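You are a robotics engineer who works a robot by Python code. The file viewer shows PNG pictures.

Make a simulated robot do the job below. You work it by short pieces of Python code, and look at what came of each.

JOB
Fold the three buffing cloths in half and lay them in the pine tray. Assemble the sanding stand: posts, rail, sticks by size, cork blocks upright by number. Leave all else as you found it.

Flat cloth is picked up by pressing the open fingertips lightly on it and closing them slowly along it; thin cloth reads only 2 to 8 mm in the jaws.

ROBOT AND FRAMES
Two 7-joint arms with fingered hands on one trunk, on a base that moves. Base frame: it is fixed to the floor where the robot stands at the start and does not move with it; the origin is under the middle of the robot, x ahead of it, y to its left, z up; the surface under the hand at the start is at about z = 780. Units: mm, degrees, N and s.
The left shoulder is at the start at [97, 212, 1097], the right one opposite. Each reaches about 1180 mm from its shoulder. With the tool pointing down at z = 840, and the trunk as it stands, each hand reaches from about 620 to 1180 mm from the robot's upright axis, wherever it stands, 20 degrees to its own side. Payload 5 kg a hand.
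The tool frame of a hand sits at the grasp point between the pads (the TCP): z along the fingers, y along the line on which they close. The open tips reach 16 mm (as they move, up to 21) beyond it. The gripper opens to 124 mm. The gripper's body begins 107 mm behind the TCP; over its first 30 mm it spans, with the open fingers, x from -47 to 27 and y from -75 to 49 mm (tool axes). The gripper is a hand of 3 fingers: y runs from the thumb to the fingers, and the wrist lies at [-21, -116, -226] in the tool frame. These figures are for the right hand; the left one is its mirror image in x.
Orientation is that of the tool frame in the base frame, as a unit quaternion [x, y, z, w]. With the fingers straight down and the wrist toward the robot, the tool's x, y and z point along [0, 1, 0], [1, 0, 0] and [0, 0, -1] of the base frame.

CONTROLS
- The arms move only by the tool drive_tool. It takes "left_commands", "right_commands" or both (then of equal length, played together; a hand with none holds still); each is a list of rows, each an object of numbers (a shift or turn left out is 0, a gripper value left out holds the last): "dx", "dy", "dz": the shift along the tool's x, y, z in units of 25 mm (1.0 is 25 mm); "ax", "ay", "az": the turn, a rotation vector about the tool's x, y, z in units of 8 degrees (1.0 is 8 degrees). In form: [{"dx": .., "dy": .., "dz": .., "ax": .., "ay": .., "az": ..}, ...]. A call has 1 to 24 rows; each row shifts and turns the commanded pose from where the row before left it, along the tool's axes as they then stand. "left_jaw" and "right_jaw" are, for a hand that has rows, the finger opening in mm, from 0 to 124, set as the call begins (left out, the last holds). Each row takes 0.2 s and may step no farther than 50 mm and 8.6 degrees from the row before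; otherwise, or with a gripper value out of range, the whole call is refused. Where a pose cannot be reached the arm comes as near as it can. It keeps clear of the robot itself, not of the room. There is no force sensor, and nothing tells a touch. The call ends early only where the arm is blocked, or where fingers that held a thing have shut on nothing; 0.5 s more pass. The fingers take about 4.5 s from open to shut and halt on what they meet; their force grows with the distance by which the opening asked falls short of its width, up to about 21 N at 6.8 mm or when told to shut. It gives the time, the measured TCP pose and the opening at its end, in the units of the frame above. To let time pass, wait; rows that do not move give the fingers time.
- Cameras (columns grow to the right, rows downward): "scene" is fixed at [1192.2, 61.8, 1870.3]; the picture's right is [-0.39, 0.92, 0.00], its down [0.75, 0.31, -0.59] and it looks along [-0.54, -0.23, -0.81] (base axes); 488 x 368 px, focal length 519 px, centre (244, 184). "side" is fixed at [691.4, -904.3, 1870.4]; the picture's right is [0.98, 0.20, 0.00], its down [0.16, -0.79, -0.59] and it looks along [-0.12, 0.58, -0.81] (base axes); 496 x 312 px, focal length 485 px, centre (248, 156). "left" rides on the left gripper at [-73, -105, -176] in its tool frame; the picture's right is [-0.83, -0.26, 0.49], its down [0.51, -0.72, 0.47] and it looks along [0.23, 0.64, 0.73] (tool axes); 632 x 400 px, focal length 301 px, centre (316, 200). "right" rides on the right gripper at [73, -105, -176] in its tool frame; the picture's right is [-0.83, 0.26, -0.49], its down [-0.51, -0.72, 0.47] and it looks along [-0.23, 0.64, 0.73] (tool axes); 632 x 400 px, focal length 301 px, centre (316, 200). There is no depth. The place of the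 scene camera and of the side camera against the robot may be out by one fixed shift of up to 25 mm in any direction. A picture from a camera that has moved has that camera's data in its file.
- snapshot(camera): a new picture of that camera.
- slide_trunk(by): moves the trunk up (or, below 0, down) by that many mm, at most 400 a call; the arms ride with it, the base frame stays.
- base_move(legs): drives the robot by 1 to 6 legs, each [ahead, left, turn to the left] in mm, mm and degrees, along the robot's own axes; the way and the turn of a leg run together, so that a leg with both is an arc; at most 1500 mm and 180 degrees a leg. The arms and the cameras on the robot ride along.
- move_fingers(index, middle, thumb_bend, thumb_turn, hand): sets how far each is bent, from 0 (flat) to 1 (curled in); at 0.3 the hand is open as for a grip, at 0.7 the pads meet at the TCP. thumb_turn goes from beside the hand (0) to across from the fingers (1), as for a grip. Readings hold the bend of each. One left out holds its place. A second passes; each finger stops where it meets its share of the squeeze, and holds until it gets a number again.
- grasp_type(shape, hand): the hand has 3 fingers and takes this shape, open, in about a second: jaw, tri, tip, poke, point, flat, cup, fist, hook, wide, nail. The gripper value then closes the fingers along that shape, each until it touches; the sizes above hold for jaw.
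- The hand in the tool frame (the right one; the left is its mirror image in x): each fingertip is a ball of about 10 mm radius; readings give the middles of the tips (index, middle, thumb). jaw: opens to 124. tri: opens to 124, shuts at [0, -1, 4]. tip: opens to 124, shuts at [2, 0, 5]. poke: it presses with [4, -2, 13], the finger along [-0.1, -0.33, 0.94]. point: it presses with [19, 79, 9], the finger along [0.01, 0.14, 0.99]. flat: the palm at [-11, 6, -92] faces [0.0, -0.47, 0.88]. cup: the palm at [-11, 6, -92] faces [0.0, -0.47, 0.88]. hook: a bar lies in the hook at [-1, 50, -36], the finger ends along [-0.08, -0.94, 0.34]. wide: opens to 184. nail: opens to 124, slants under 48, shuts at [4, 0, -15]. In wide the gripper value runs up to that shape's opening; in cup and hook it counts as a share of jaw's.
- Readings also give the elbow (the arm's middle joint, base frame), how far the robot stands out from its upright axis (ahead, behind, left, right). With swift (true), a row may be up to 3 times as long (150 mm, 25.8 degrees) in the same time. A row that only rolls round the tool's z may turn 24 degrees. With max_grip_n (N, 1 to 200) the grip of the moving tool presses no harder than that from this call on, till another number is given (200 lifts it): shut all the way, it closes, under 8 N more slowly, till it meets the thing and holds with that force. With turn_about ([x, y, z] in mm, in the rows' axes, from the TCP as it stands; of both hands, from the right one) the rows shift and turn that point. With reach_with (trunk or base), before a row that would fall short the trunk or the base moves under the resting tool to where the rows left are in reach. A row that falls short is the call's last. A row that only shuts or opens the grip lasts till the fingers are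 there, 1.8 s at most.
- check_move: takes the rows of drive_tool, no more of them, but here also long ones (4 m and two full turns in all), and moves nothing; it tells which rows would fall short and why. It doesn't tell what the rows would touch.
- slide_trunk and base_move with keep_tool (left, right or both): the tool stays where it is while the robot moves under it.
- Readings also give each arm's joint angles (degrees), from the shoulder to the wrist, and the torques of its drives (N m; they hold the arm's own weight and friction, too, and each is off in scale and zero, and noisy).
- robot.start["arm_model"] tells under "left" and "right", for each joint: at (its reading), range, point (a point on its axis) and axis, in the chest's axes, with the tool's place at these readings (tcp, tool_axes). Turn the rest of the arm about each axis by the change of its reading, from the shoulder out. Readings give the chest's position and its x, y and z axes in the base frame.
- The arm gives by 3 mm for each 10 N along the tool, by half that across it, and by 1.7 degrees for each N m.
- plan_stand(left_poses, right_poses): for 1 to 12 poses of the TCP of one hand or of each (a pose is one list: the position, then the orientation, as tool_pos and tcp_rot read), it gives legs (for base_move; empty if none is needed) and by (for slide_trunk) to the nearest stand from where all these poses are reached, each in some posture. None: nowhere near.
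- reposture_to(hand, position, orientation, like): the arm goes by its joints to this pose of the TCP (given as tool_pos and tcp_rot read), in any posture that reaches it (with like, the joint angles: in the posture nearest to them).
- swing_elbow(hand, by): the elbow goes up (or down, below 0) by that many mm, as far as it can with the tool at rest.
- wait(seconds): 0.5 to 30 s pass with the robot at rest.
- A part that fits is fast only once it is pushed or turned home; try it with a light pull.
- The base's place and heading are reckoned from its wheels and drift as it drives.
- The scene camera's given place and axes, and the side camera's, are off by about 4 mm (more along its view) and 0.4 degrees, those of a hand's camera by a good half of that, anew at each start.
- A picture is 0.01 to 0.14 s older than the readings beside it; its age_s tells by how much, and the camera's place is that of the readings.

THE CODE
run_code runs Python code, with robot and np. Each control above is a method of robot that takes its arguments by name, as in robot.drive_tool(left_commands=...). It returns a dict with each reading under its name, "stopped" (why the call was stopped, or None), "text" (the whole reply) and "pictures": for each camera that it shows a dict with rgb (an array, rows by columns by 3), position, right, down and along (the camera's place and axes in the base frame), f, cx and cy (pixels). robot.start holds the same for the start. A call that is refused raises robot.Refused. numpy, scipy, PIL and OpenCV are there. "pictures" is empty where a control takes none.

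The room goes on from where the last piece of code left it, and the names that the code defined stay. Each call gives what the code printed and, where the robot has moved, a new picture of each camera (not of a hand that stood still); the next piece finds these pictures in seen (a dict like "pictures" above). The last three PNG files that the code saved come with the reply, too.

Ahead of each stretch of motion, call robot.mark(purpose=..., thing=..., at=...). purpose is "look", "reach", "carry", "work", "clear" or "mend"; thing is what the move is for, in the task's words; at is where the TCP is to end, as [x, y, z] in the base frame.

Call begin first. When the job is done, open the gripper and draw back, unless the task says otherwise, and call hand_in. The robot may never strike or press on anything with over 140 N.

Request:
begin()

```text
The code runs in /workdir/runs/start0.
clock: 0.0
left_tool_pos: [727.6, 105.8, 996.3]
left_tcp_rot: [0.705, 0.709, 0.0, 0.0]
left_width: 123.8
left_shape: jaw
left_bend: [0.3, 0.3, 0.3, 0.97]
left_fingertips: [[-8.9, 70.9, 4.2], [16.8, 71.9, 5.0], [-0.7, -71.7, 2.0]]
left_joint angles: [118.1, 43.0, -64.5, 118.0, 58.9, -97.7, 65.8]
left_joint torques: [36.28, -0.47, 16.22, -1.11, -1.57, 0.66, -0.33]
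left_elbow: [467.1, 514.9, 1064.1]
right_tool_pos: [547.8, -432.2, 1038.9]
right_tcp_rot: [0.71, 0.705, -0.001, 0.004]
right_width: 123.8
right_shape: jaw
right_bend: [0.3, 0.3, 0.3, 0.97]
right_fingertips: [[9.6, 70.7, 4.1], [-16.6, 72.7, 5.0], [-0.4, -71.9, 0.7]]
right_joint angles: [59.4, 122.3, -16.8, 131.6, 96.0, -46.8, 38.4]
right_joint torques: [9.34, 19.46, 18.71, -3.71, -0.63, 1.07, 0.15]
right_elbow: [28.9, -621.1, 1337.1]
trunk travel left (down, up): [-286.0, 277.0]
robot x, y, heading: [0.2, -1.1, -0.1]
stands out: [820.0, 300.0, 600.0, 720.0]
chest position: [80.7, -0.0, 1108.9]
chest axes: [[0.8128, 0.0001, -0.5825], [-0.0001, 1.0, 0.0], [0.5825, 0.0, 0.8128]]
at 0 s; pictures: scene, right, left, side
```

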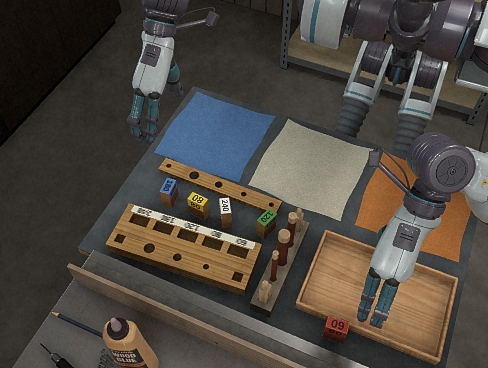

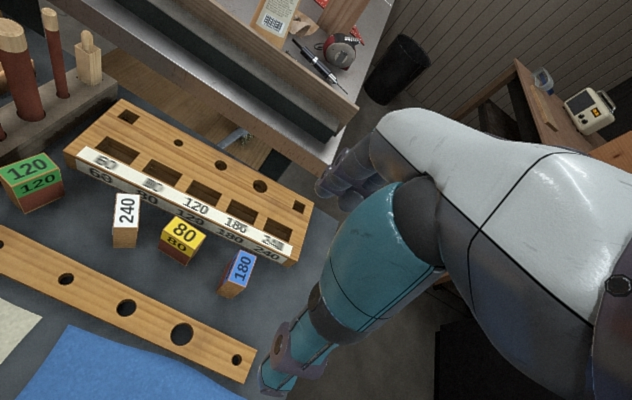

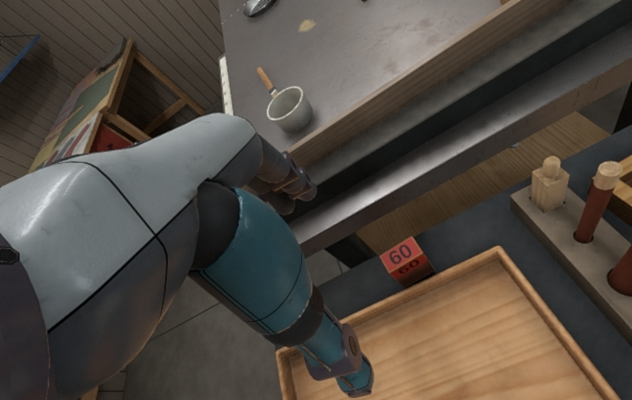

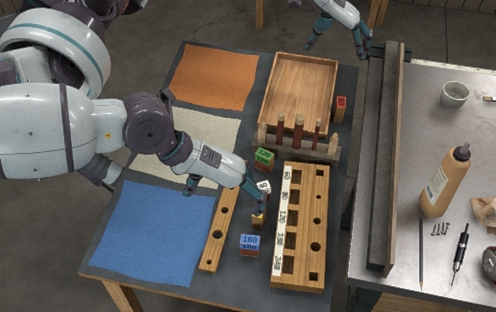

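```python
import cv2, json
from PIL import Image
print(robot.start.keys())
P0 = robot.start['pictures']
for k,v in P0.items():
    print(k, {kk:(vv if kk!='rgb' else vv.shape) for kk,vv in v.items()})
def up(pic, name, s=3, box=None):
    im = pic['rgb'] if isinstance(pic,dict) else pic
    if box is not None:
        x0,y0,x1,y1 = box
        im = im[y0:y1,x0:x1]
    im = cv2.resize(im,None,fx=s,fy=s,interpolation=cv2.INTER_CUBIC)
    Image.fromarray(im).save(name)
up(P0['scene'],'scene.png',3)
up(P0['side'],'side.png',3)
up(P0['right'],'right.png',2.5)
print(json.dumps(robot.start['arm_model']))
```

```text
dict_keys(['stopped', 'text', 'clock', 'left_tool_pos', 'left_tcp_rot', 'left_width', 'left_shape', 'left_bend', 'left_fingertips', 'left_joint angles', 'left_joint torques', 'left_elbow', 'right_tool_pos', 'right_tcp_rot', 'right_width', 'right_shape', 'right_bend', 'right_fingertips', 'right_joint angles', 'right_joint torques', 'right_elbow', 'trunk travel left (down, up)', 'robot x, y, heading', 'stands out', 'chest position', 'chest axes', 'pictures', 'arm_model'])
scene {'position': array([1192.2,   61.8, 1870.3]), 'right': array([-0.3884,  0.9215,  0.    ]), 'down': array([ 0.747 ,  0.3148, -0.5856]), 'along': array([-0.5396, -0.2274, -0.8106]), 'f': 518.7, 'cx': 244.0, 'cy': 184.0, 'age_s': 0.1, 'rgb': (368, 488, 3)}
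right {'position': array([ 443.7, -357.4, 1214.8]), 'right': array([ 0.2546, -0.8283,  0.499 ]), 'down': array([-0.7238, -0.5055, -0.4696]), 'along': array([ 0.6413, -0.2416, -0.7283]), 'f': 301.2, 'cx': 316.0, 'cy': 200.0, 'age_s': 0.021, 'rgb': (400, 632, 3)}
left {'position': array([ 624.2,   33. , 1172.7]), 'right': array([-0.2577, -0.8311, -0.4928]), 'down': array([-0.724 ,  0.5039, -0.4712]), 'along': array([ 0.6399,  0.2353, -0.7316]), 'f': 301.2, 'cx': 316.0, 'cy': 200.0, 'age_s': 0.021, 'rgb': (400, 632, 3)}
side {'position': array([ 691.4, -904.3, 1870.4]), 'right': array([0.9802, 0.1981, 0.    ]), 'down': array([ 0.1596, -0.7898, -0.5922]), 'along': array([-0.1173,  0.5805, -0.8058]), 'f': 484.6, 'cx': 248.0, 'cy': 156.0, 'age_s': 0.077, 'rgb': (312, 496, 3)}
{"left": {"at": [118.1, 43.03, -64.45, 117.97, 58.87, -97.66, 65.75], "range": [[-66.0, 170.0], [-23.0, 147.0], [-147.0, 147.0], [2.0, 144.0], [-164.0, 164.0], [-115.0, 115.0], [-172.0, 172.0]], "point": [[20.0, 127.9, 0.0], [20.0, 211.7, 0.0], [112.5, 309.7, 49.4], [340.7, 514.5, 188.8], [366.5, 397.5, 271.9], [365.9, 126.5, 401.2], [418.4, 126.6, 384.8]], "axis": [[0.0, -1.0, 0.0], [-0.4711, 0.0, 0.8821], [-0.6448, -0.6824, -0.3443], [0.6846, -0.3153, -0.6572], [0.0022, 0.9025, -0.4306], [-0.27, -0.4141, -0.8693], [-0.9546, -0.0032, 0.298]], "slides": [false, false, false, false, false, false, false], "tcp": [591.5, 105.7, 285.5], "tool_axes": [[-0.0041, 1.0, -0.0026], [0.8125, 0.0049, 0.583], [0.583, 0.0003, -0.8125]]}, "right": {"at": [59.4, 122.34, -16.81, 131.62, 96.0, -46.78, 38.43], "range": [[-66.0, 170.0], [-23.0, 147.0], [-147.0, 147.0], [2.0, 144.0], [-164.0, 164.0], [-115.0, 115.0], [-172.0, 172.0]], "point": [[20.0, -128.0, 0.0], [20.0, -211.7, 0.0], [-46.1, -333.0, 39.1], [-175.2, -621.5, 155.4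], [-54.0, -584.9, 227.7], [194.4, -451.2, 330.5], [247.0, -451.7, 314.2]], "axis": [[0.0, -1.0, 0.0], [-0.5091, 0.0, -0.8607], [-0.4605, -0.8449, 0.2724], [-0.5488, 0.5121, 0.6607], [0.8274, 0.4454, 0.3421], [0.1758, -0.784, 0.5954], [0.9553, -0.0102, -0.2955]], "slides": [false, false, false, false, false, false, false], "tcp": [420.5, -432.3, 215.3], "tool_axes": [[0.01, 0.9999, -0.002], [0.8109, -0.007, 0.5851], [0.5851, -0.0075, -0.811]]}}
at 0 s; pictures: scene.png, side.png, right.png
```

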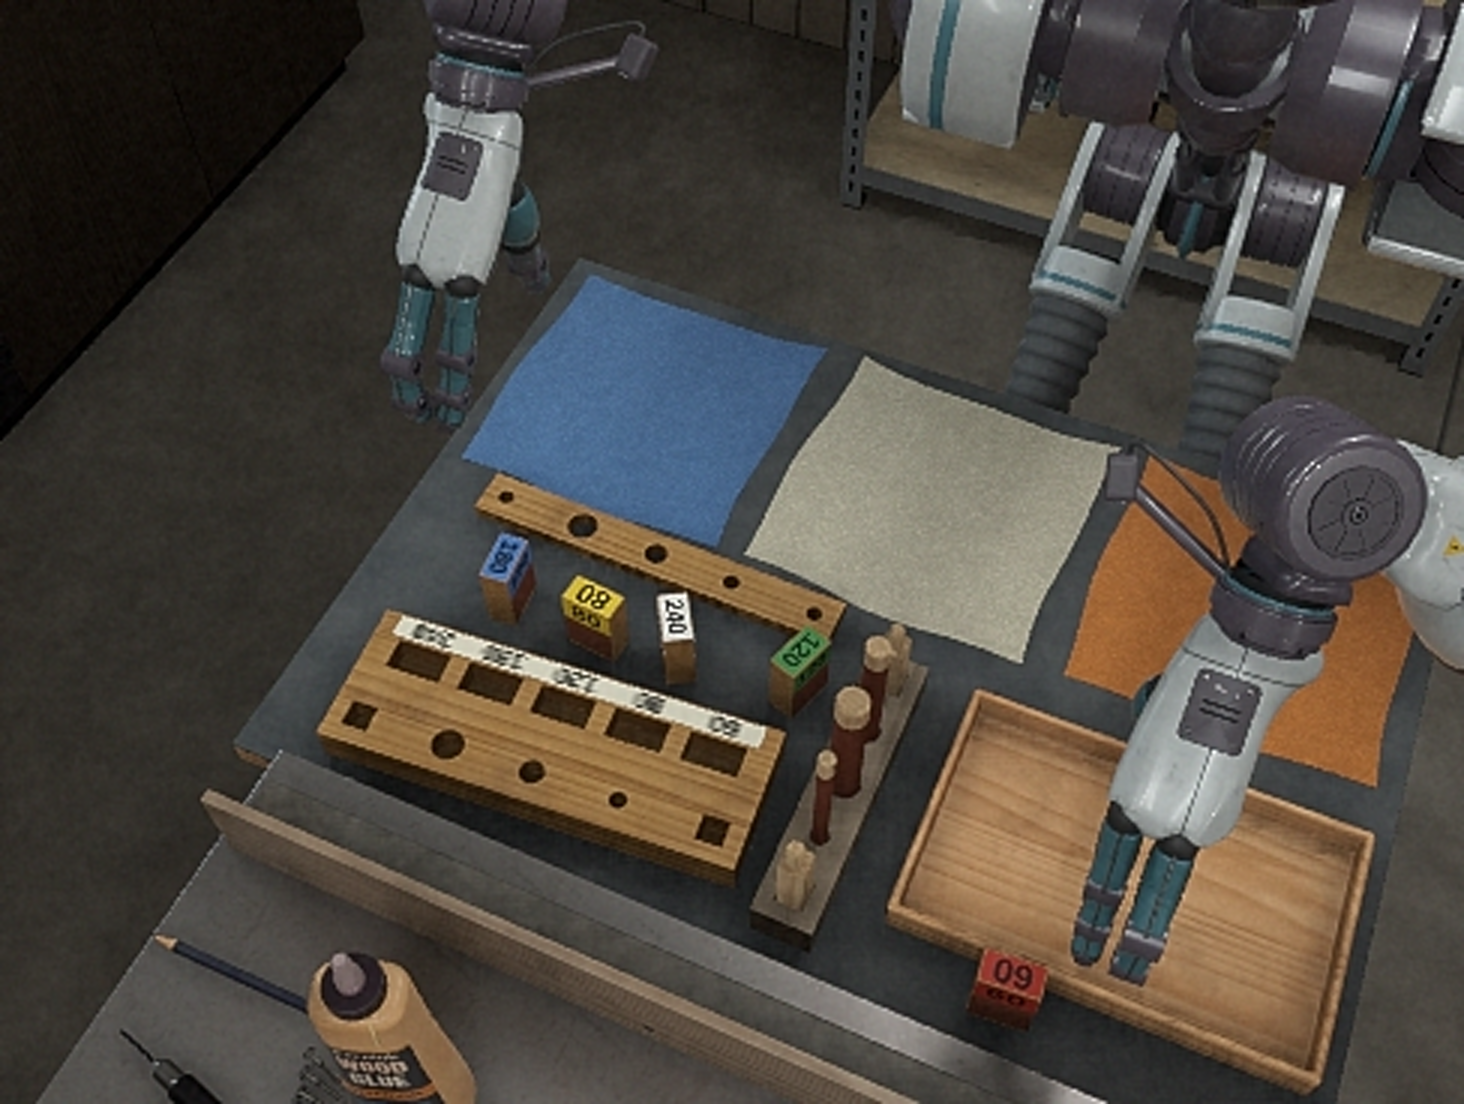

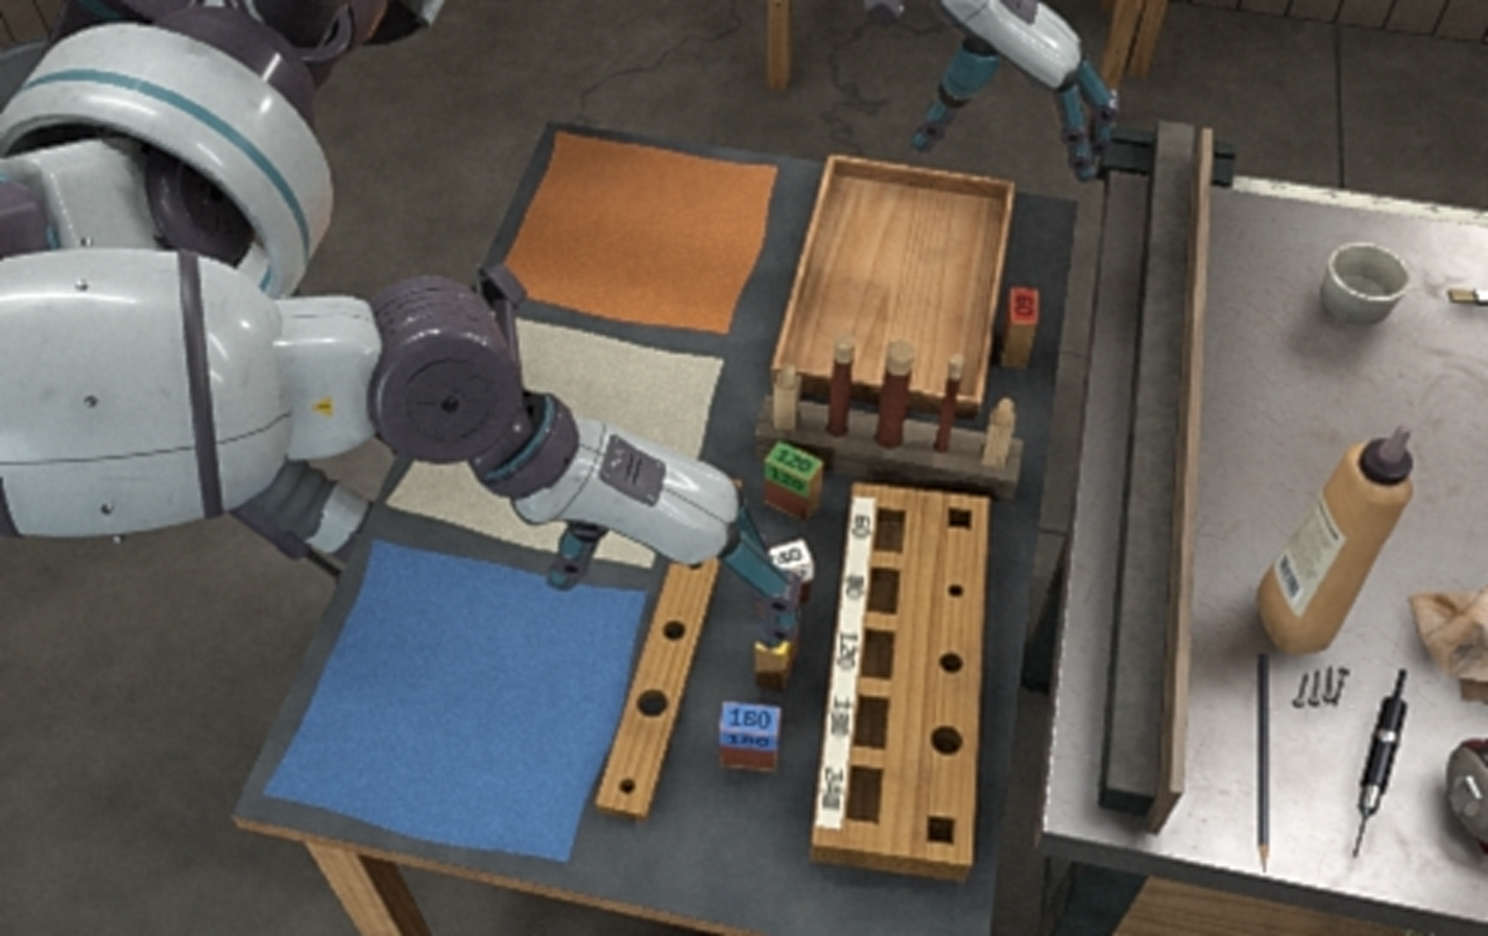

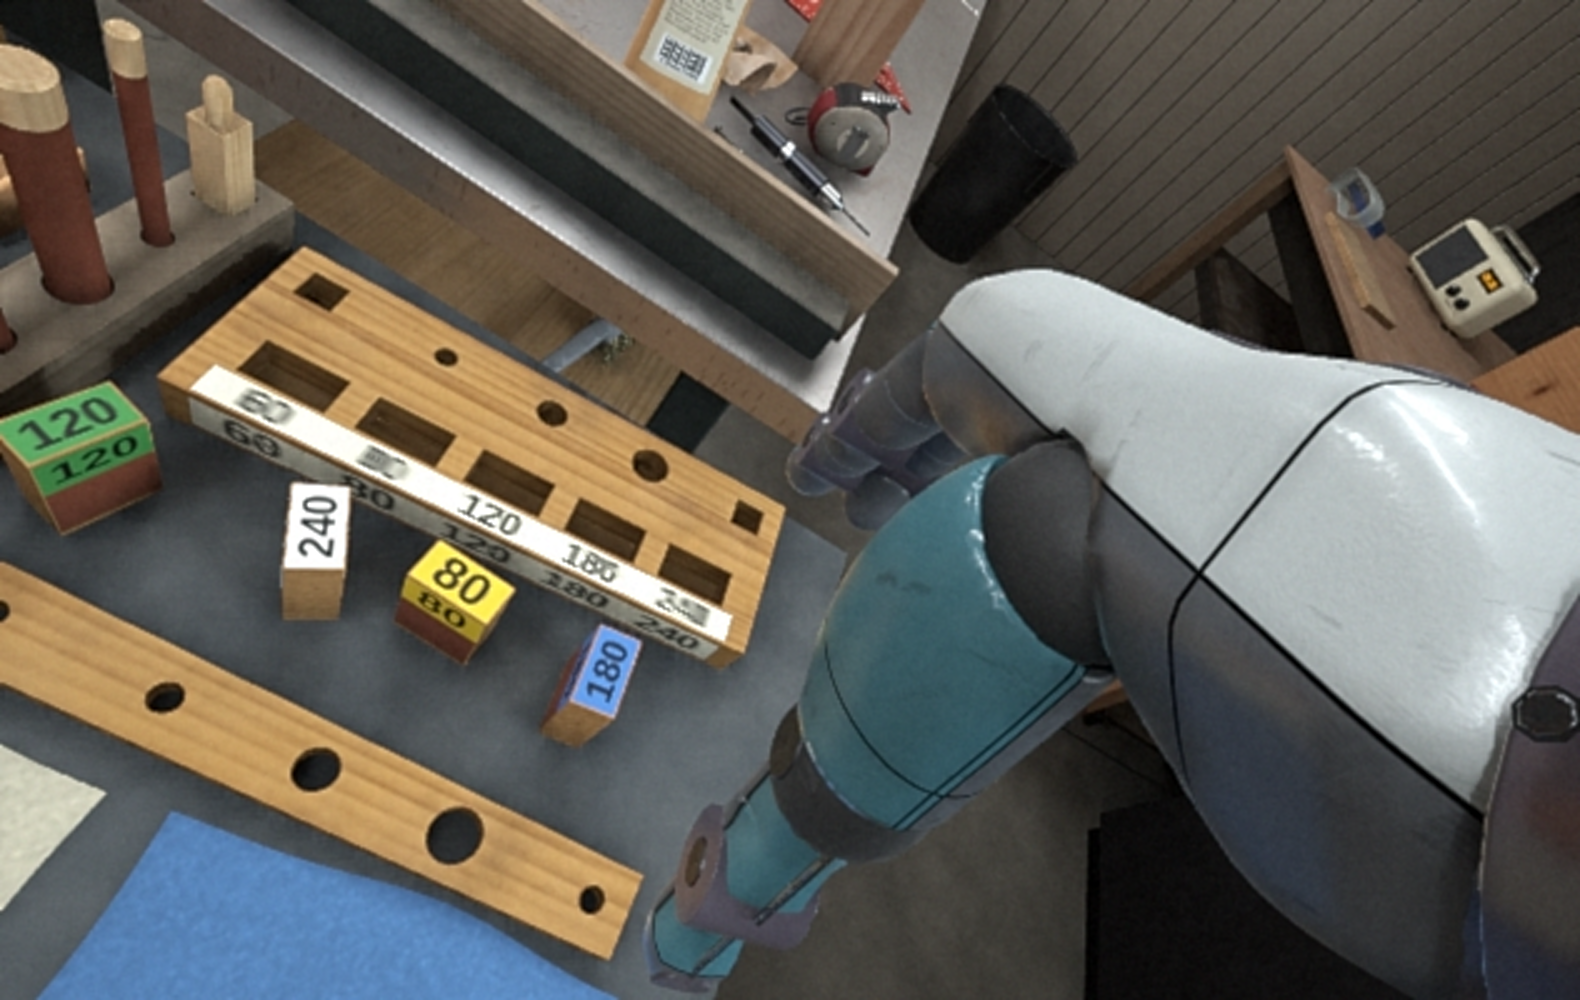

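```python
def snap(cam, n=1):
    ims=[]
    for i in range(n):
        r = robot.snapshot(camera=cam)
        p = r['pictures'][cam]
        ims.append(p['rgb'].astype(float))
    p = dict(p); p['rgb']=np.clip(np.mean(ims,0)+0.5,0,255).astype(np.uint8)
    return p
S0 = {c:snap(c,6) for c in ['scene','side','right','left']}
def grid(pic, name, box, s=8, step=10, pts=None, gain=1.0):
    x0,y0,x1,y1 = box
    im = pic['rgb'][y0:y1,x0:x1]
    if gain!=1.0: im = np.clip(255*(im/255.)**(1/gain),0,255).astype(np.uint8)
    im = cv2.resize(im,None,fx=s,fy=s,interpolation=cv2.INTER_CUBIC).copy()
    # pixel coordinate u (centre of pixel i is i+0.5)
    for x in range((x0//step+1)*step,x1,step):
        X=int(round((x-x0)*s)); cv2.line(im,(X,0),(X,8),(255,255,0),1); cv2.putText(im,str(x),(X-12,20),cv2.FONT_HERSHEY_SIMPLEX,0.4,(255,255,0),1)
    for y in range((y0//step+1)*step,y1,step):
        Y=int(round((y-y0)*s)); cv2.line(im,(0,Y),(8,Y),(255,255,0),1); cv2.putText(im,str(y),(10,Y+4),cv2.FONT_HERSHEY_SIMPLEX,0.4,(255,255,0),1)
    if pts is not None:
        for p in pts:
            X=int(round((p[0]-x0)*s));Y=int(round((p[1]-y0)*s))
            cv2.drawMarker(im,(X,Y),(0,255,255),cv2.MARKER_CROSS,9,1)
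    Image.fromarray(im).save(name)
grid(S0['scene'],'a.png',(95,150,325,325),s=6,gain=1.3)
grid(S0['side'],'b.png',(190,100,360,300),s=6,gain=1.2)
grid(S0['left'],'c.png',(330,130,632,400),s=4,gain=1.2)
print(robot.snapshot(camera='scene')['text'])
```

```text
taken
at 0 s; pictures: a.png, b.png, c.png
```

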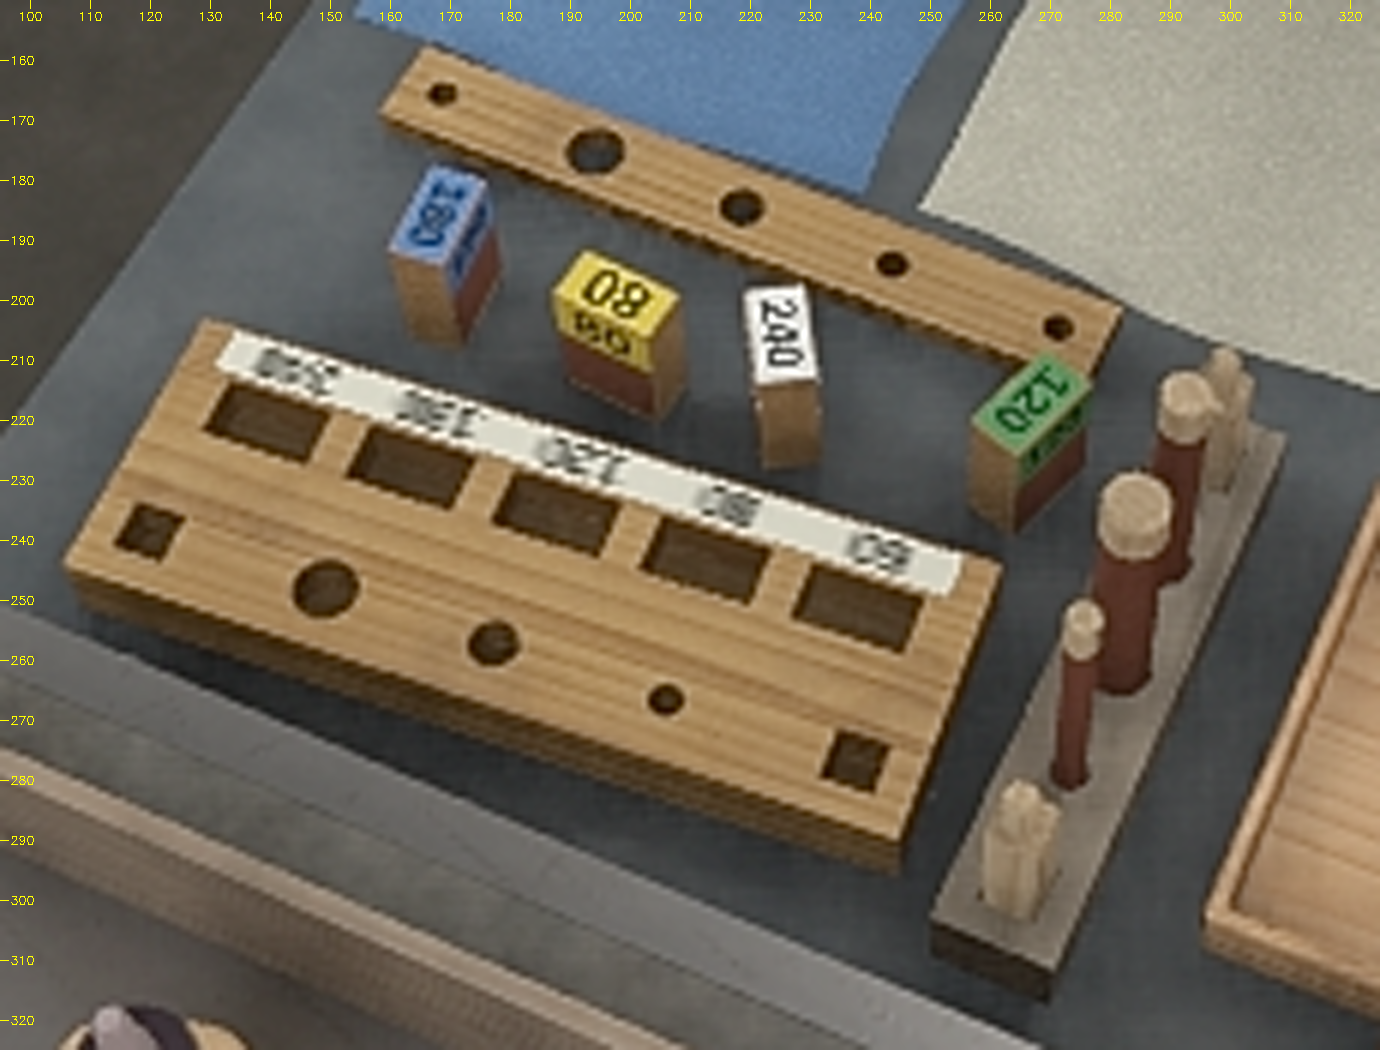

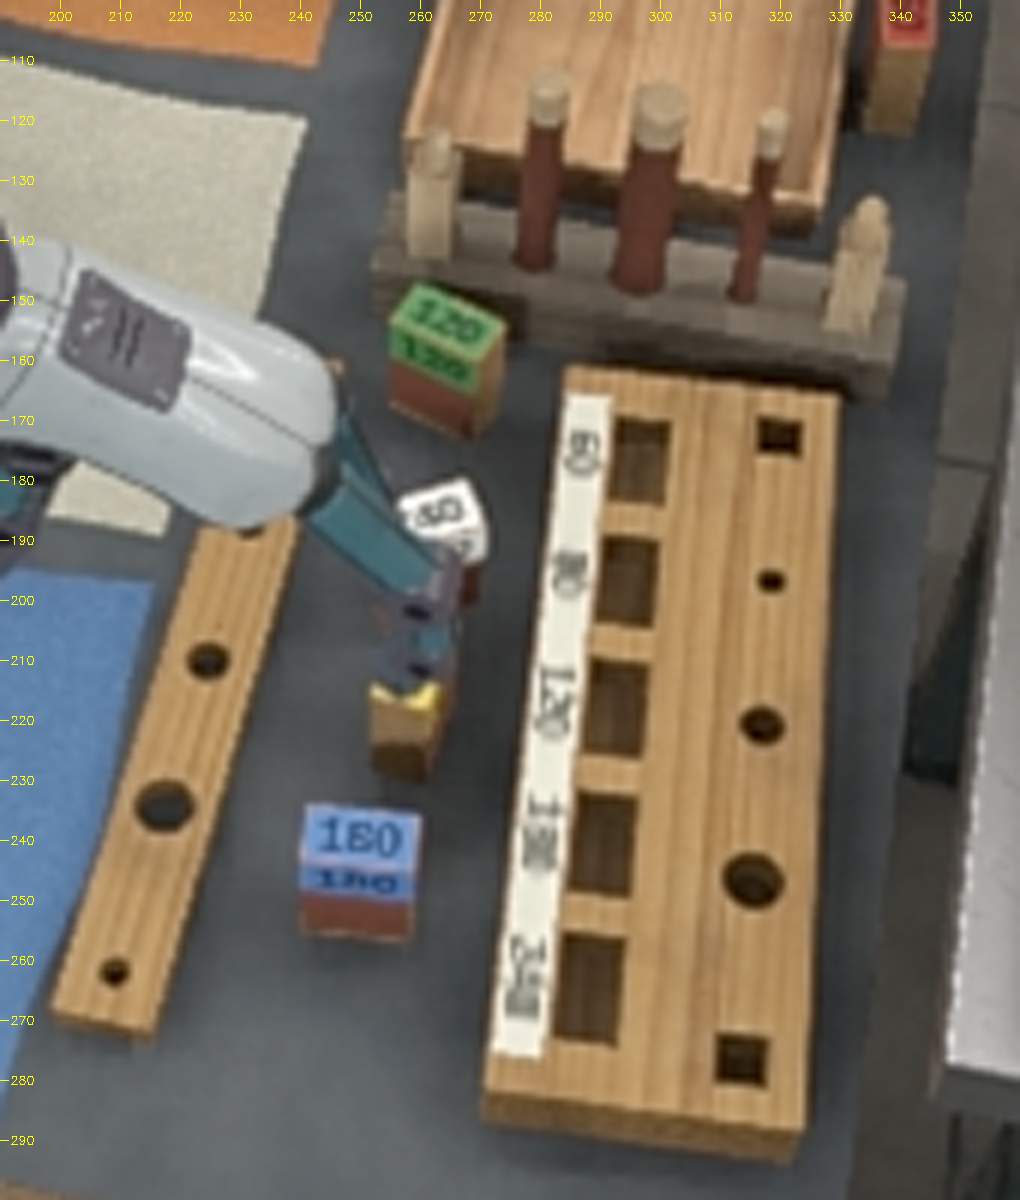

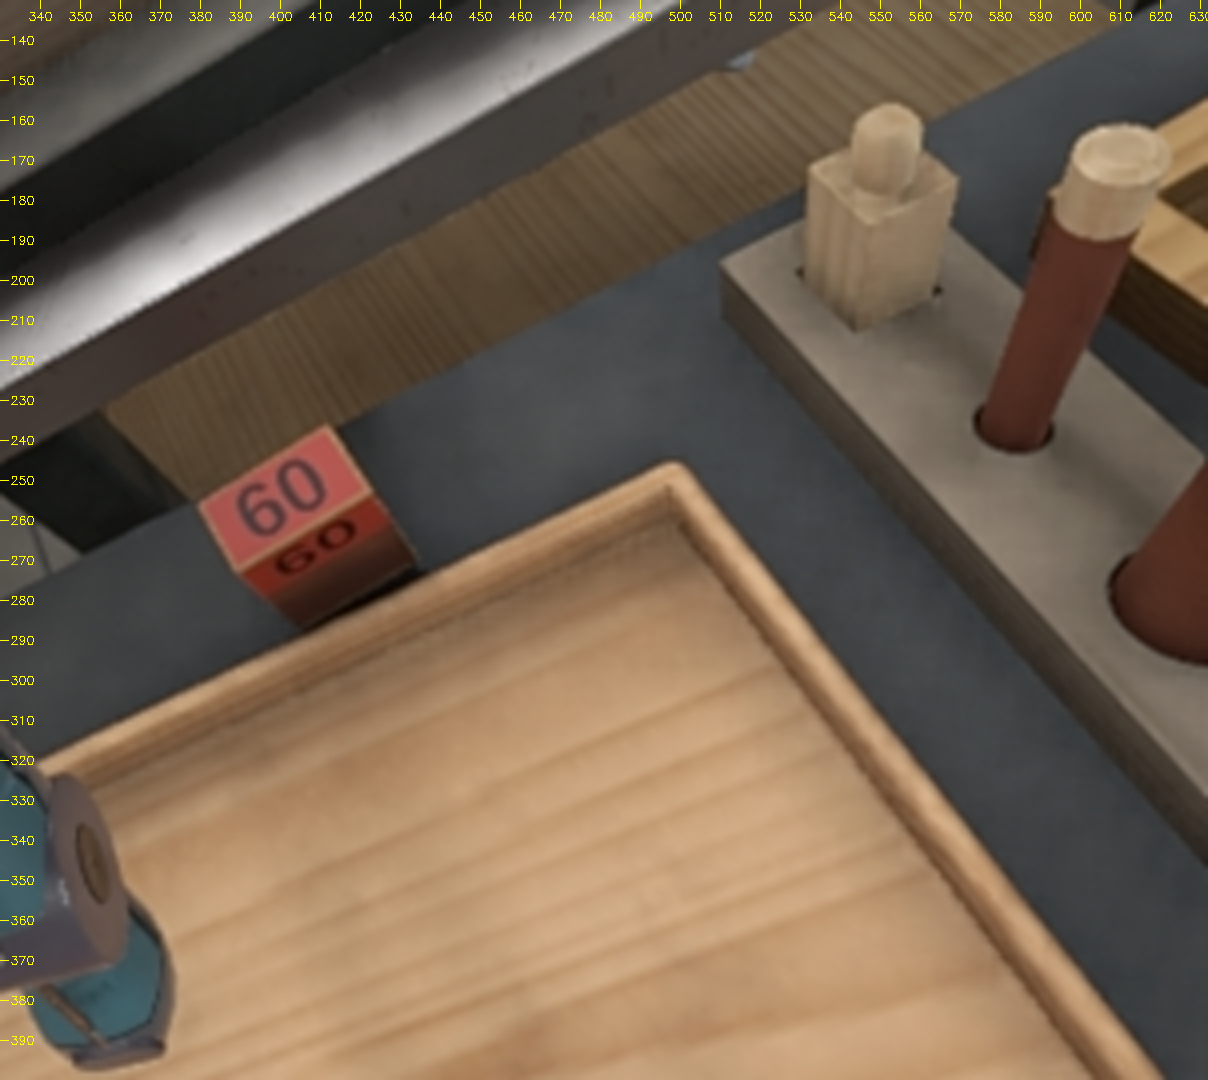

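```python
grid(S0['right'],'a.png',(0,0,170,230),s=6,gain=1.2)
grid(S0['right'],'b.png',(100,120,330,300),s=6,gain=1.2)
grid(S0['right'],'c.png',(0,210,280,400),s=5,gain=1.2)
```

```text
at 0 s; pictures: a.png, b.png, c.png
```

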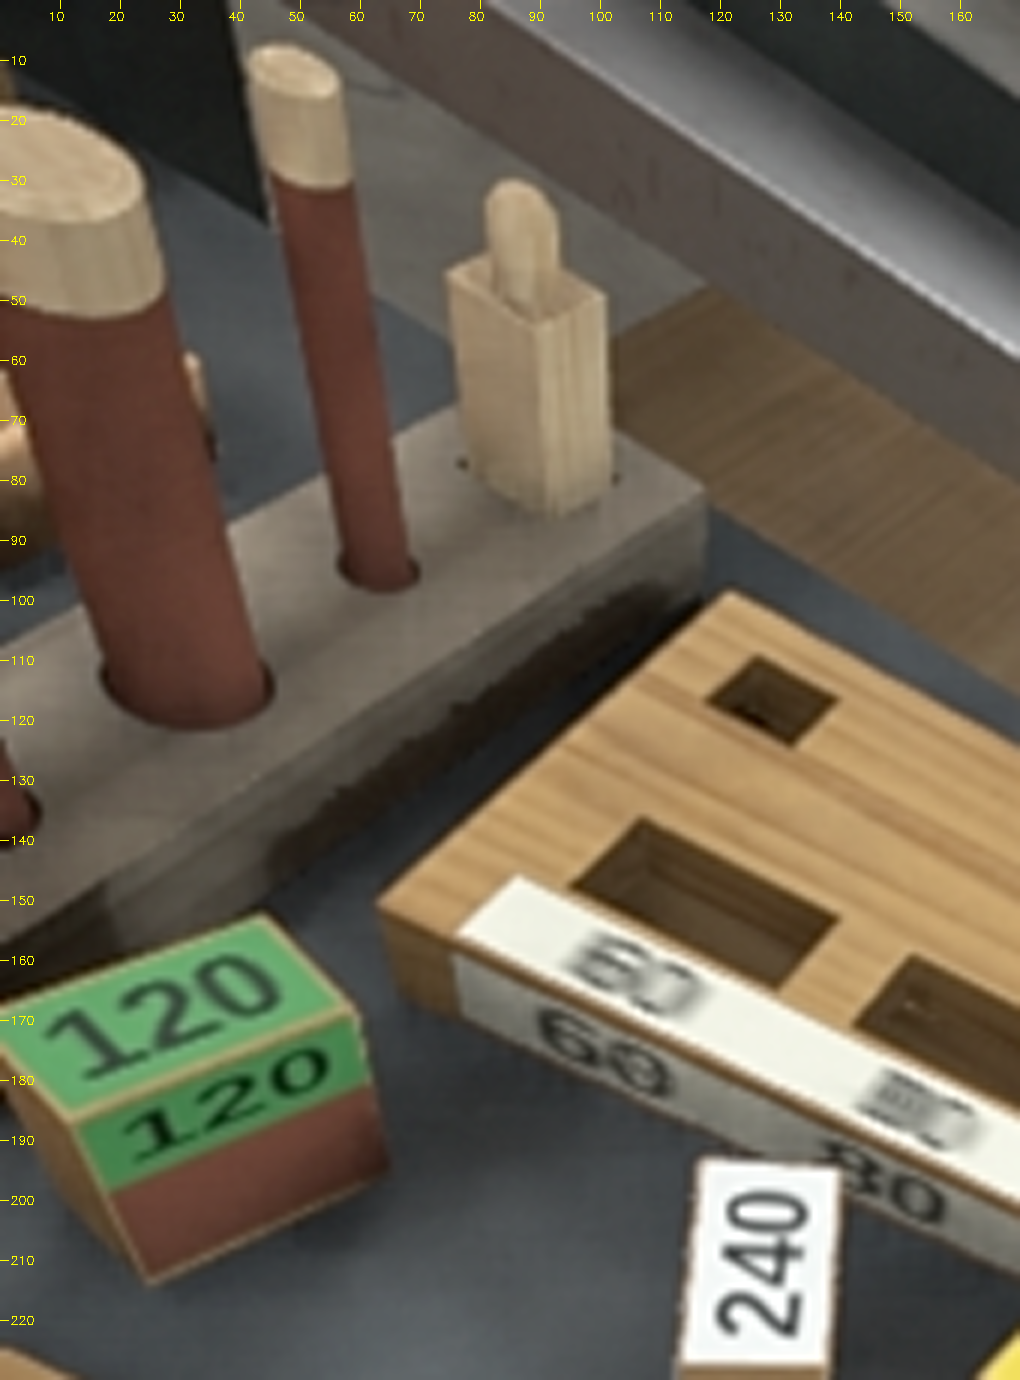

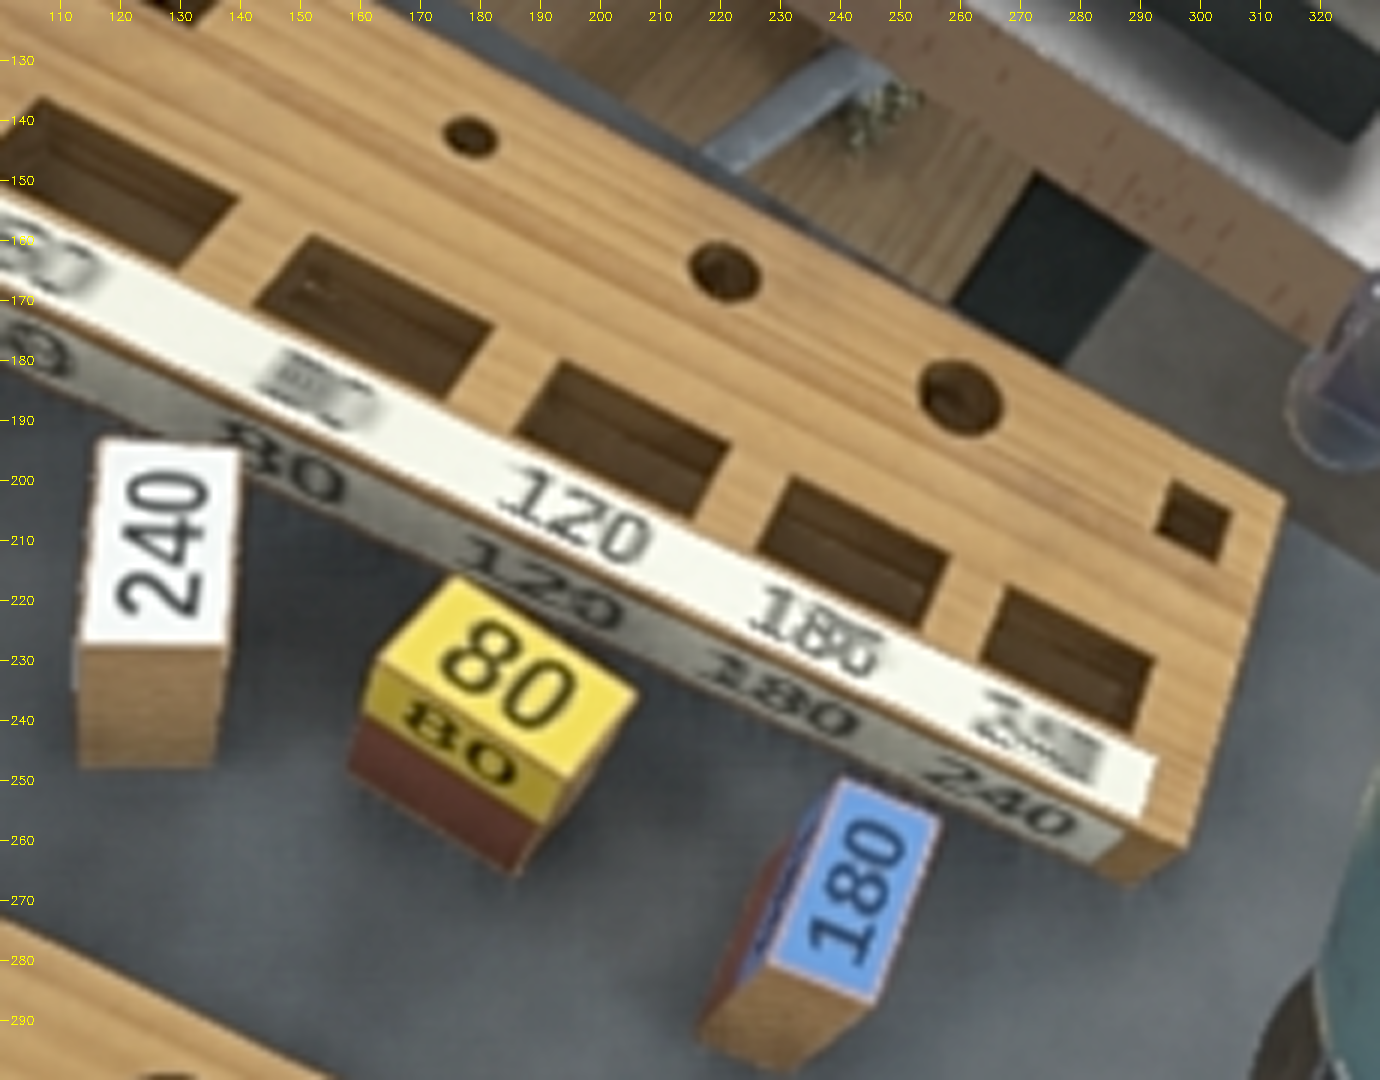

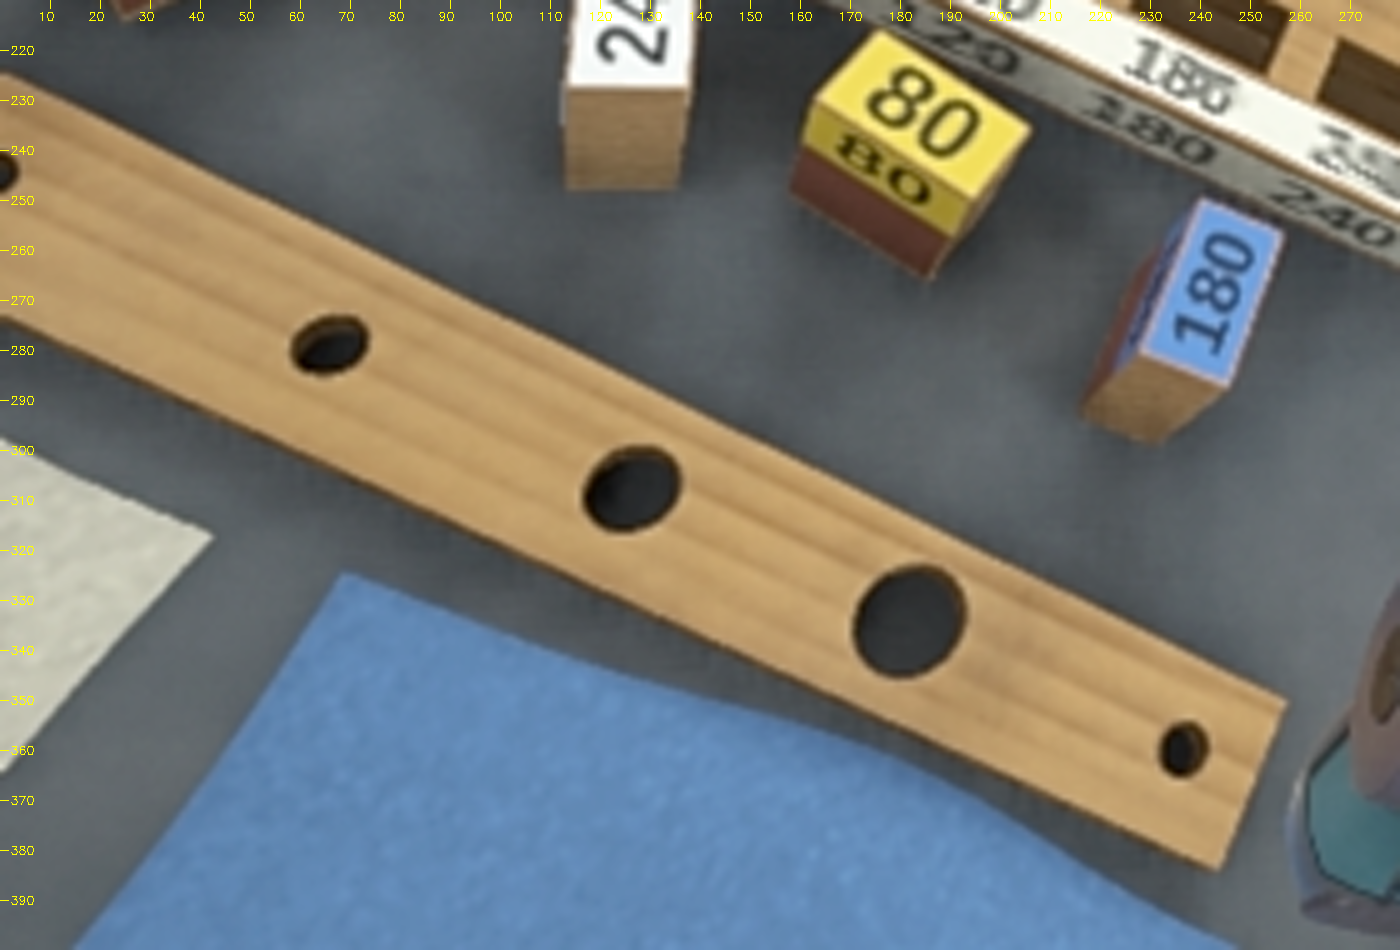

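```python
from scipy.optimize import least_squares
from scipy.spatial.transform import Rotation as Rot
np.set_printoptions(precision=1,suppress=True,linewidth=160)
def camR(p): return np.array([p['right'],p['down'],p['along']])
def adj(p,d):
    q=dict(p); R=Rot.from_rotvec(np.radians(d[3:6])).as_matrix()
    q['position']=np.array(p['position'])+d[:3]
    for k in ['right','down','along']: q[k]=R@np.array(p[k])
    return q
def proj(p,X):
    X=np.asarray(X,float); c=(X-p['position'])@camR(p).T
    return np.stack([p['cx']+p['f']*c[...,0]/c[...,2],p['cy']+p['f']*c[...,1]/c[...,2]],-1)
def ray(p,uv):
    d=p['along']+p['right']*(uv[0]-p['cx'])/p['f']+p['down']*(uv[1]-p['cy'])/p['f']
    return d/np.linalg.norm(d)
def onz(p,uv,z):
    d=ray(p,uv); return p['position']+d*(z-p['position'][2])/d[2]
def tri(obs):
    A=np.zeros((3,3));b=np.zeros(3)
    for p,uv in obs:
        d=ray(p,uv);M=np.eye(3)-np.outer(d,d);A+=M;b+=M@p['position']
    X=np.linalg.solve(A,b)
    f=lambda X: np.concatenate([proj(p,X)-np.array(uv) for p,uv in obs])
    r=least_squares(f,X); return r.x, r.fun
sc=lambda X,Y:(95+X/6,150+Y/6); sd=lambda X,Y:(190+X/6,100+Y/6)
ra=lambda X,Y:(X/6,Y/6); rb=lambda X,Y:(100+X/6,120+Y/6); rc=lambda X,Y:(X/5,210+Y/5); lf=lambda X,Y:(330+X/4,130+Y/4)
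OBS={
'st_nr':dict(scene=sc(205,318),side=sd(482,1094),right=rb(1188,848)),
'st_fr':dict(scene=sc(63,567),side=sd(806,1130),right=rb(1286,497)),
'st_nl':dict(scene=sc(1003,566),side=sd(564,366),right=ra(377,905)),
'st_fl':dict(scene=sc(902,842),side=sd(840,392),right=ra(730,590),left=lf(1047,194)),
'sqR':dict(scene=sc(150,532),side=sd(741,1060),right=rb(1193,522)),
'hB':dict(scene=sc(326,588),side=sd(752,881),right=rb(960,398)),
'hM':dict(scene=sc(493,643),side=sd(761,725),right=rb(725,272)),
'hS':dict(scene=sc(666,699),side=sd(771,581),right=rb(470,137)),
'sqL':dict(scene=sc(856,761),side=sd(779,436),right=ra(773,701)),
'rR':dict(scene=sc(442,94),side=sd(115,972),right=rc(1183,749)),
'rB':dict(scene=sc(595,152),side=sd(164,806),right=rc(910,621)),
'rM':dict(scene=sc(741,207),side=sd(208,661),right=rc(632,489)),
'rS':dict(scene=sc(892,264),right=rc(330,345)),
'blue_fl':dict(side=sd(155,583),right=rc(343,571)),
'cream_fr':dict(scene=sc(918,207),side=sd(165,537),right=rc(215,537)),
'stickS':dict(scene=sc(1083,618),side=sd(772,125),right=ra(295,70),left=lf(1120,155)),
'stickB':dict(scene=sc(1135,503),side=sd(660,107),right=ra(50,162)),
'rack_fl':dict(scene=sc(1052,972),left=lf(720,263),side=sd(906,281)),
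'rack_fr':dict(scene=sc(930,915),right=ra(705,490)),
'g1':dict(scene=sc(970,422),side=sd(505,325),right=ra(358,1013)),
'g2':dict(scene=sc(1017,456),side=sd(478,358)if False else None,right=ra(265,913)),
'b1':dict(scene=sc(388,252),side=sd(421,812),right=rb(840,777)),
'b2':dict(scene=sc(446,267),right=rb(840,777)),
}
del OBS['g1'],OBS['g2'],OBS['b1'],OBS['b2']
cams=['scene','side','right','left']
def BA(OBS,pics,verbose=True):
    names=list(OBS)
    X0=[tri([(pics[c],uv) for c,uv in OBS[n].items()])[0] for n in names]
    def f(x):
        sh=x[:3]; ds={c:x[3+6*i:9+6*i].copy() for i,c in enumerate(cams)}
        r=[sh/14]
        for c in cams:
            if c in('scene','side'): r+= [ds[c][:3]/4, ds[c][3:]/0.3]; ds[c]=ds[c]+np.r_[sh,0,0,0]
            else: r+=[ds[c][:3]/3, ds[c][3:]/0.25]
        cp={c:adj(pics[c],ds[c]) for c in cams}
        X=x[27:].reshape(-1,3)
        for n,Xi in zip(names,X):
            for c,uv in OBS[n].items(): r.append((proj(cp[c],Xi)-uv)/0.35)
        f.cp=cp; f.ds=ds
        return np.concatenate(r)
    r=least_squares(f,np.r_[np.zeros(27),np.ravel(X0)],loss='soft_l1'); f(r.x)
    X=dict(zip(names,r.x[27:].reshape(-1,3)))
    if verbose:
        print('shift',r.x[:3]); 
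        for c in cams: print(c,np.round(f.ds[c],2).tolist())
        for n in names: print(n,X[n],{c:np.round(proj(f.cp[c],X[n])-uv,1).tolist() for c,uv in OBS[n].items()})
    return X,f.cp,f.ds
X,C0,DS=BA(OBS,S0)
```

```text
shift [ 12.2 -17.8   4.9]
scene [12.58, -19.8, 3.23, -0.06, -0.33, 0.01]
side [12.49, -16.86, 7.19, -0.07, 0.17, -0.16]
right [-1.29, 0.1, 0.22, 0.18, 0.05, 0.22]
left [0.79, 0.41, -0.43, 0.04, -0.1, 0.02]
st_nr [ 668.3 -494.8  810.8] {'scene': [-0.3, 0.1], 'side': [0.3, -0.5], 'right': [-0.0, 0.4]}
st_fr [ 790.1 -486.8  810.8] {'scene': [-0.2, -0.0], 'side': [-0.3, 0.1], 'right': [-0.2, -0.2]}
st_nl [ 647.8 -151.4  809.5] {'scene': [-0.3, -0.1], 'side': [0.5, 0.3], 'right': [-0.2, -0.0]}
st_fl [ 769.5 -143.5  809.8] {'scene': [-0.6, -0.0], 'side': [-0.3, 0.7], 'right': [-0.2, -0.2], 'left': [-0.1, 0.0]}
sqR [ 763.4 -463.3  810.5] {'scene': [0.0, 0.0], 'side': [0.0, -0.0], 'right': [0.0, 0.0]}
hB [ 758.7 -387.6  810.7] {'scene': [0.1, 0.1], 'side': [-0.0, -0.1], 'right': [0.1, 0.0]}
hM [ 754.6 -317.   811. ] {'scene': [0.2, -0.0], 'side': [0.1, 0.0], 'right': [0.1, 0.0]}
hS [ 750.5 -246.3  810.6] {'scene': [0.1, 0.1], 'side': [-0.1, -0.1], 'right': [0.1, 0.0]}
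sqL [ 745.9 -170.7  810. ] {'scene': [-0.0, -0.0], 'side': [-0.0, 0.1], 'right': [-0.0, -0.0]}
rR [ 515.  -467.   791.4] {'scene': [0.3, 0.0], 'side': [0.0, 0.0], 'right': [0.1, 0.0]}
rB [ 517.2 -391.6  791.2] {'scene': [0.2, -0.1], 'side': [0.1, 0.1], 'right': [0.0, 0.0]}
rM [ 519.6 -321.1  791.4] {'scene': [0.2, -0.1], 'side': [-0.0, 0.1], 'right': [0.0, -0.0]}
rS [ 522.  -250.6  791.1] {'scene': [-0.0, 0.0], 'right': [-0.0, -0.0]}
blue_fl [ 485.5 -280.3  779.1] {'side': [-0.1, 0.0], 'right': [-0.0, -0.0]}
cream_fr [ 482.8 -255.6  778.3] {'scene': [-0.2, 0.2], 'side': [-0.6, -0.0], 'right': [-0.0, -0.1]}
stickS [720.5 -95.4 933.5] {'scene': [0.3, -0.1], 'side': [0.1, -0.8], 'right': [0.2, 0.1], 'left': [0.0, 0.0]}
stickB [672.6 -95.5 934.2] {'scene': [-0.2, 0.0], 'side': [0.1, -0.7], 'right': [-0.0, 0.1]}
rack_fl [794.  -73.2 810. ] {'scene': [0.2, -0.0], 'left': [0.0, -0.1], 'side': [0.0, 0.1]}
rack_fr [ 791.9 -121.8  811.5] {'scene': [-0.0, 0.0], 'right': [-0.0, -0.0]}
at 0 s; pictures: none, as the robot has not moved
```

```python
def ortho(p,z,xr,yr,res=1.0,name=None,step=50,gain=1.2,pts=None,ret=False):
    # picture: up = +x, left = +y
    xs=np.arange(xr[1],xr[0],-res)-res/2; ys=np.arange(yr[1],yr[0],-res)-res/2
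    Yg,Xg=np.meshgrid(ys,xs); P=np.stack([Xg,Yg,np.full_like(Xg,z)],-1)
    uv=proj(p,P)-0.5
    dep=(P-p['position'])@p['along']; uv[dep<=1]=-100
    im=cv2.remap(p['rgb'],uv[...,0].astype(np.float32),uv[...,1].astype(np.float32),cv2.INTER_CUBIC)
    raw=im.copy()
    im=np.clip(255*(im/255.)**(1/gain),0,255).astype(np.uint8)
    if step:
        ov=im.copy()
        for x in range(int(np.ceil(xr[0]/step))*step,int(xr[1]),step):
            Y=int(round((xr[1]-x)/res)); cv2.line(ov,(0,Y),(im.shape[1],Y),(255,255,255),1)
        for y in range(int(np.ceil(yr[0]/step))*step,int(yr[1]),step):
            Xp=int(round((yr[1]-y)/res)); cv2.line(ov,(Xp,0),(Xp,im.shape[0]),(255,255,255),1)
        im=cv2.addWeighted(im,0.8,ov,0.2,0)
        for x in range(int(np.ceil(xr[0]/step))*step,int(xr[1]),step):
            Y=int(round((xr[1]-x)/res)); cv2.putText(im,str(x),(2,Y-2),cv2.FONT_HERSHEY_SIMPLEX,0.4,(255,255,0),1)
        for y in range(int(np.ceil(yr[0]/step))*step,int(yr[1]),step):
            Xp=int(round((yr[1]-y)/res)); cv2.putText(im,str(y),(Xp+2,12),cv2.FONT_HERSHEY_SIMPLEX,0.4,(255,255,0),1)
    if pts is not None:
        for q in pts: cv2.drawMarker(im,(int(round((yr[1]-q[1])/res)),int(round((xr[1]-q[0])/res))),(0,255,255),cv2.MARKER_CROSS,11,1)
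    if name: Image.fromarray(im).save(name)
    if ret: return im
ortho(C0['scene'],779,(180,900),(-620,360),0.7,'a.png')
ortho(C0['side'],779,(180,900),(-620,360),0.7,'b.png')
```

```text
at 0 s; pictures: a.png, b.png
```

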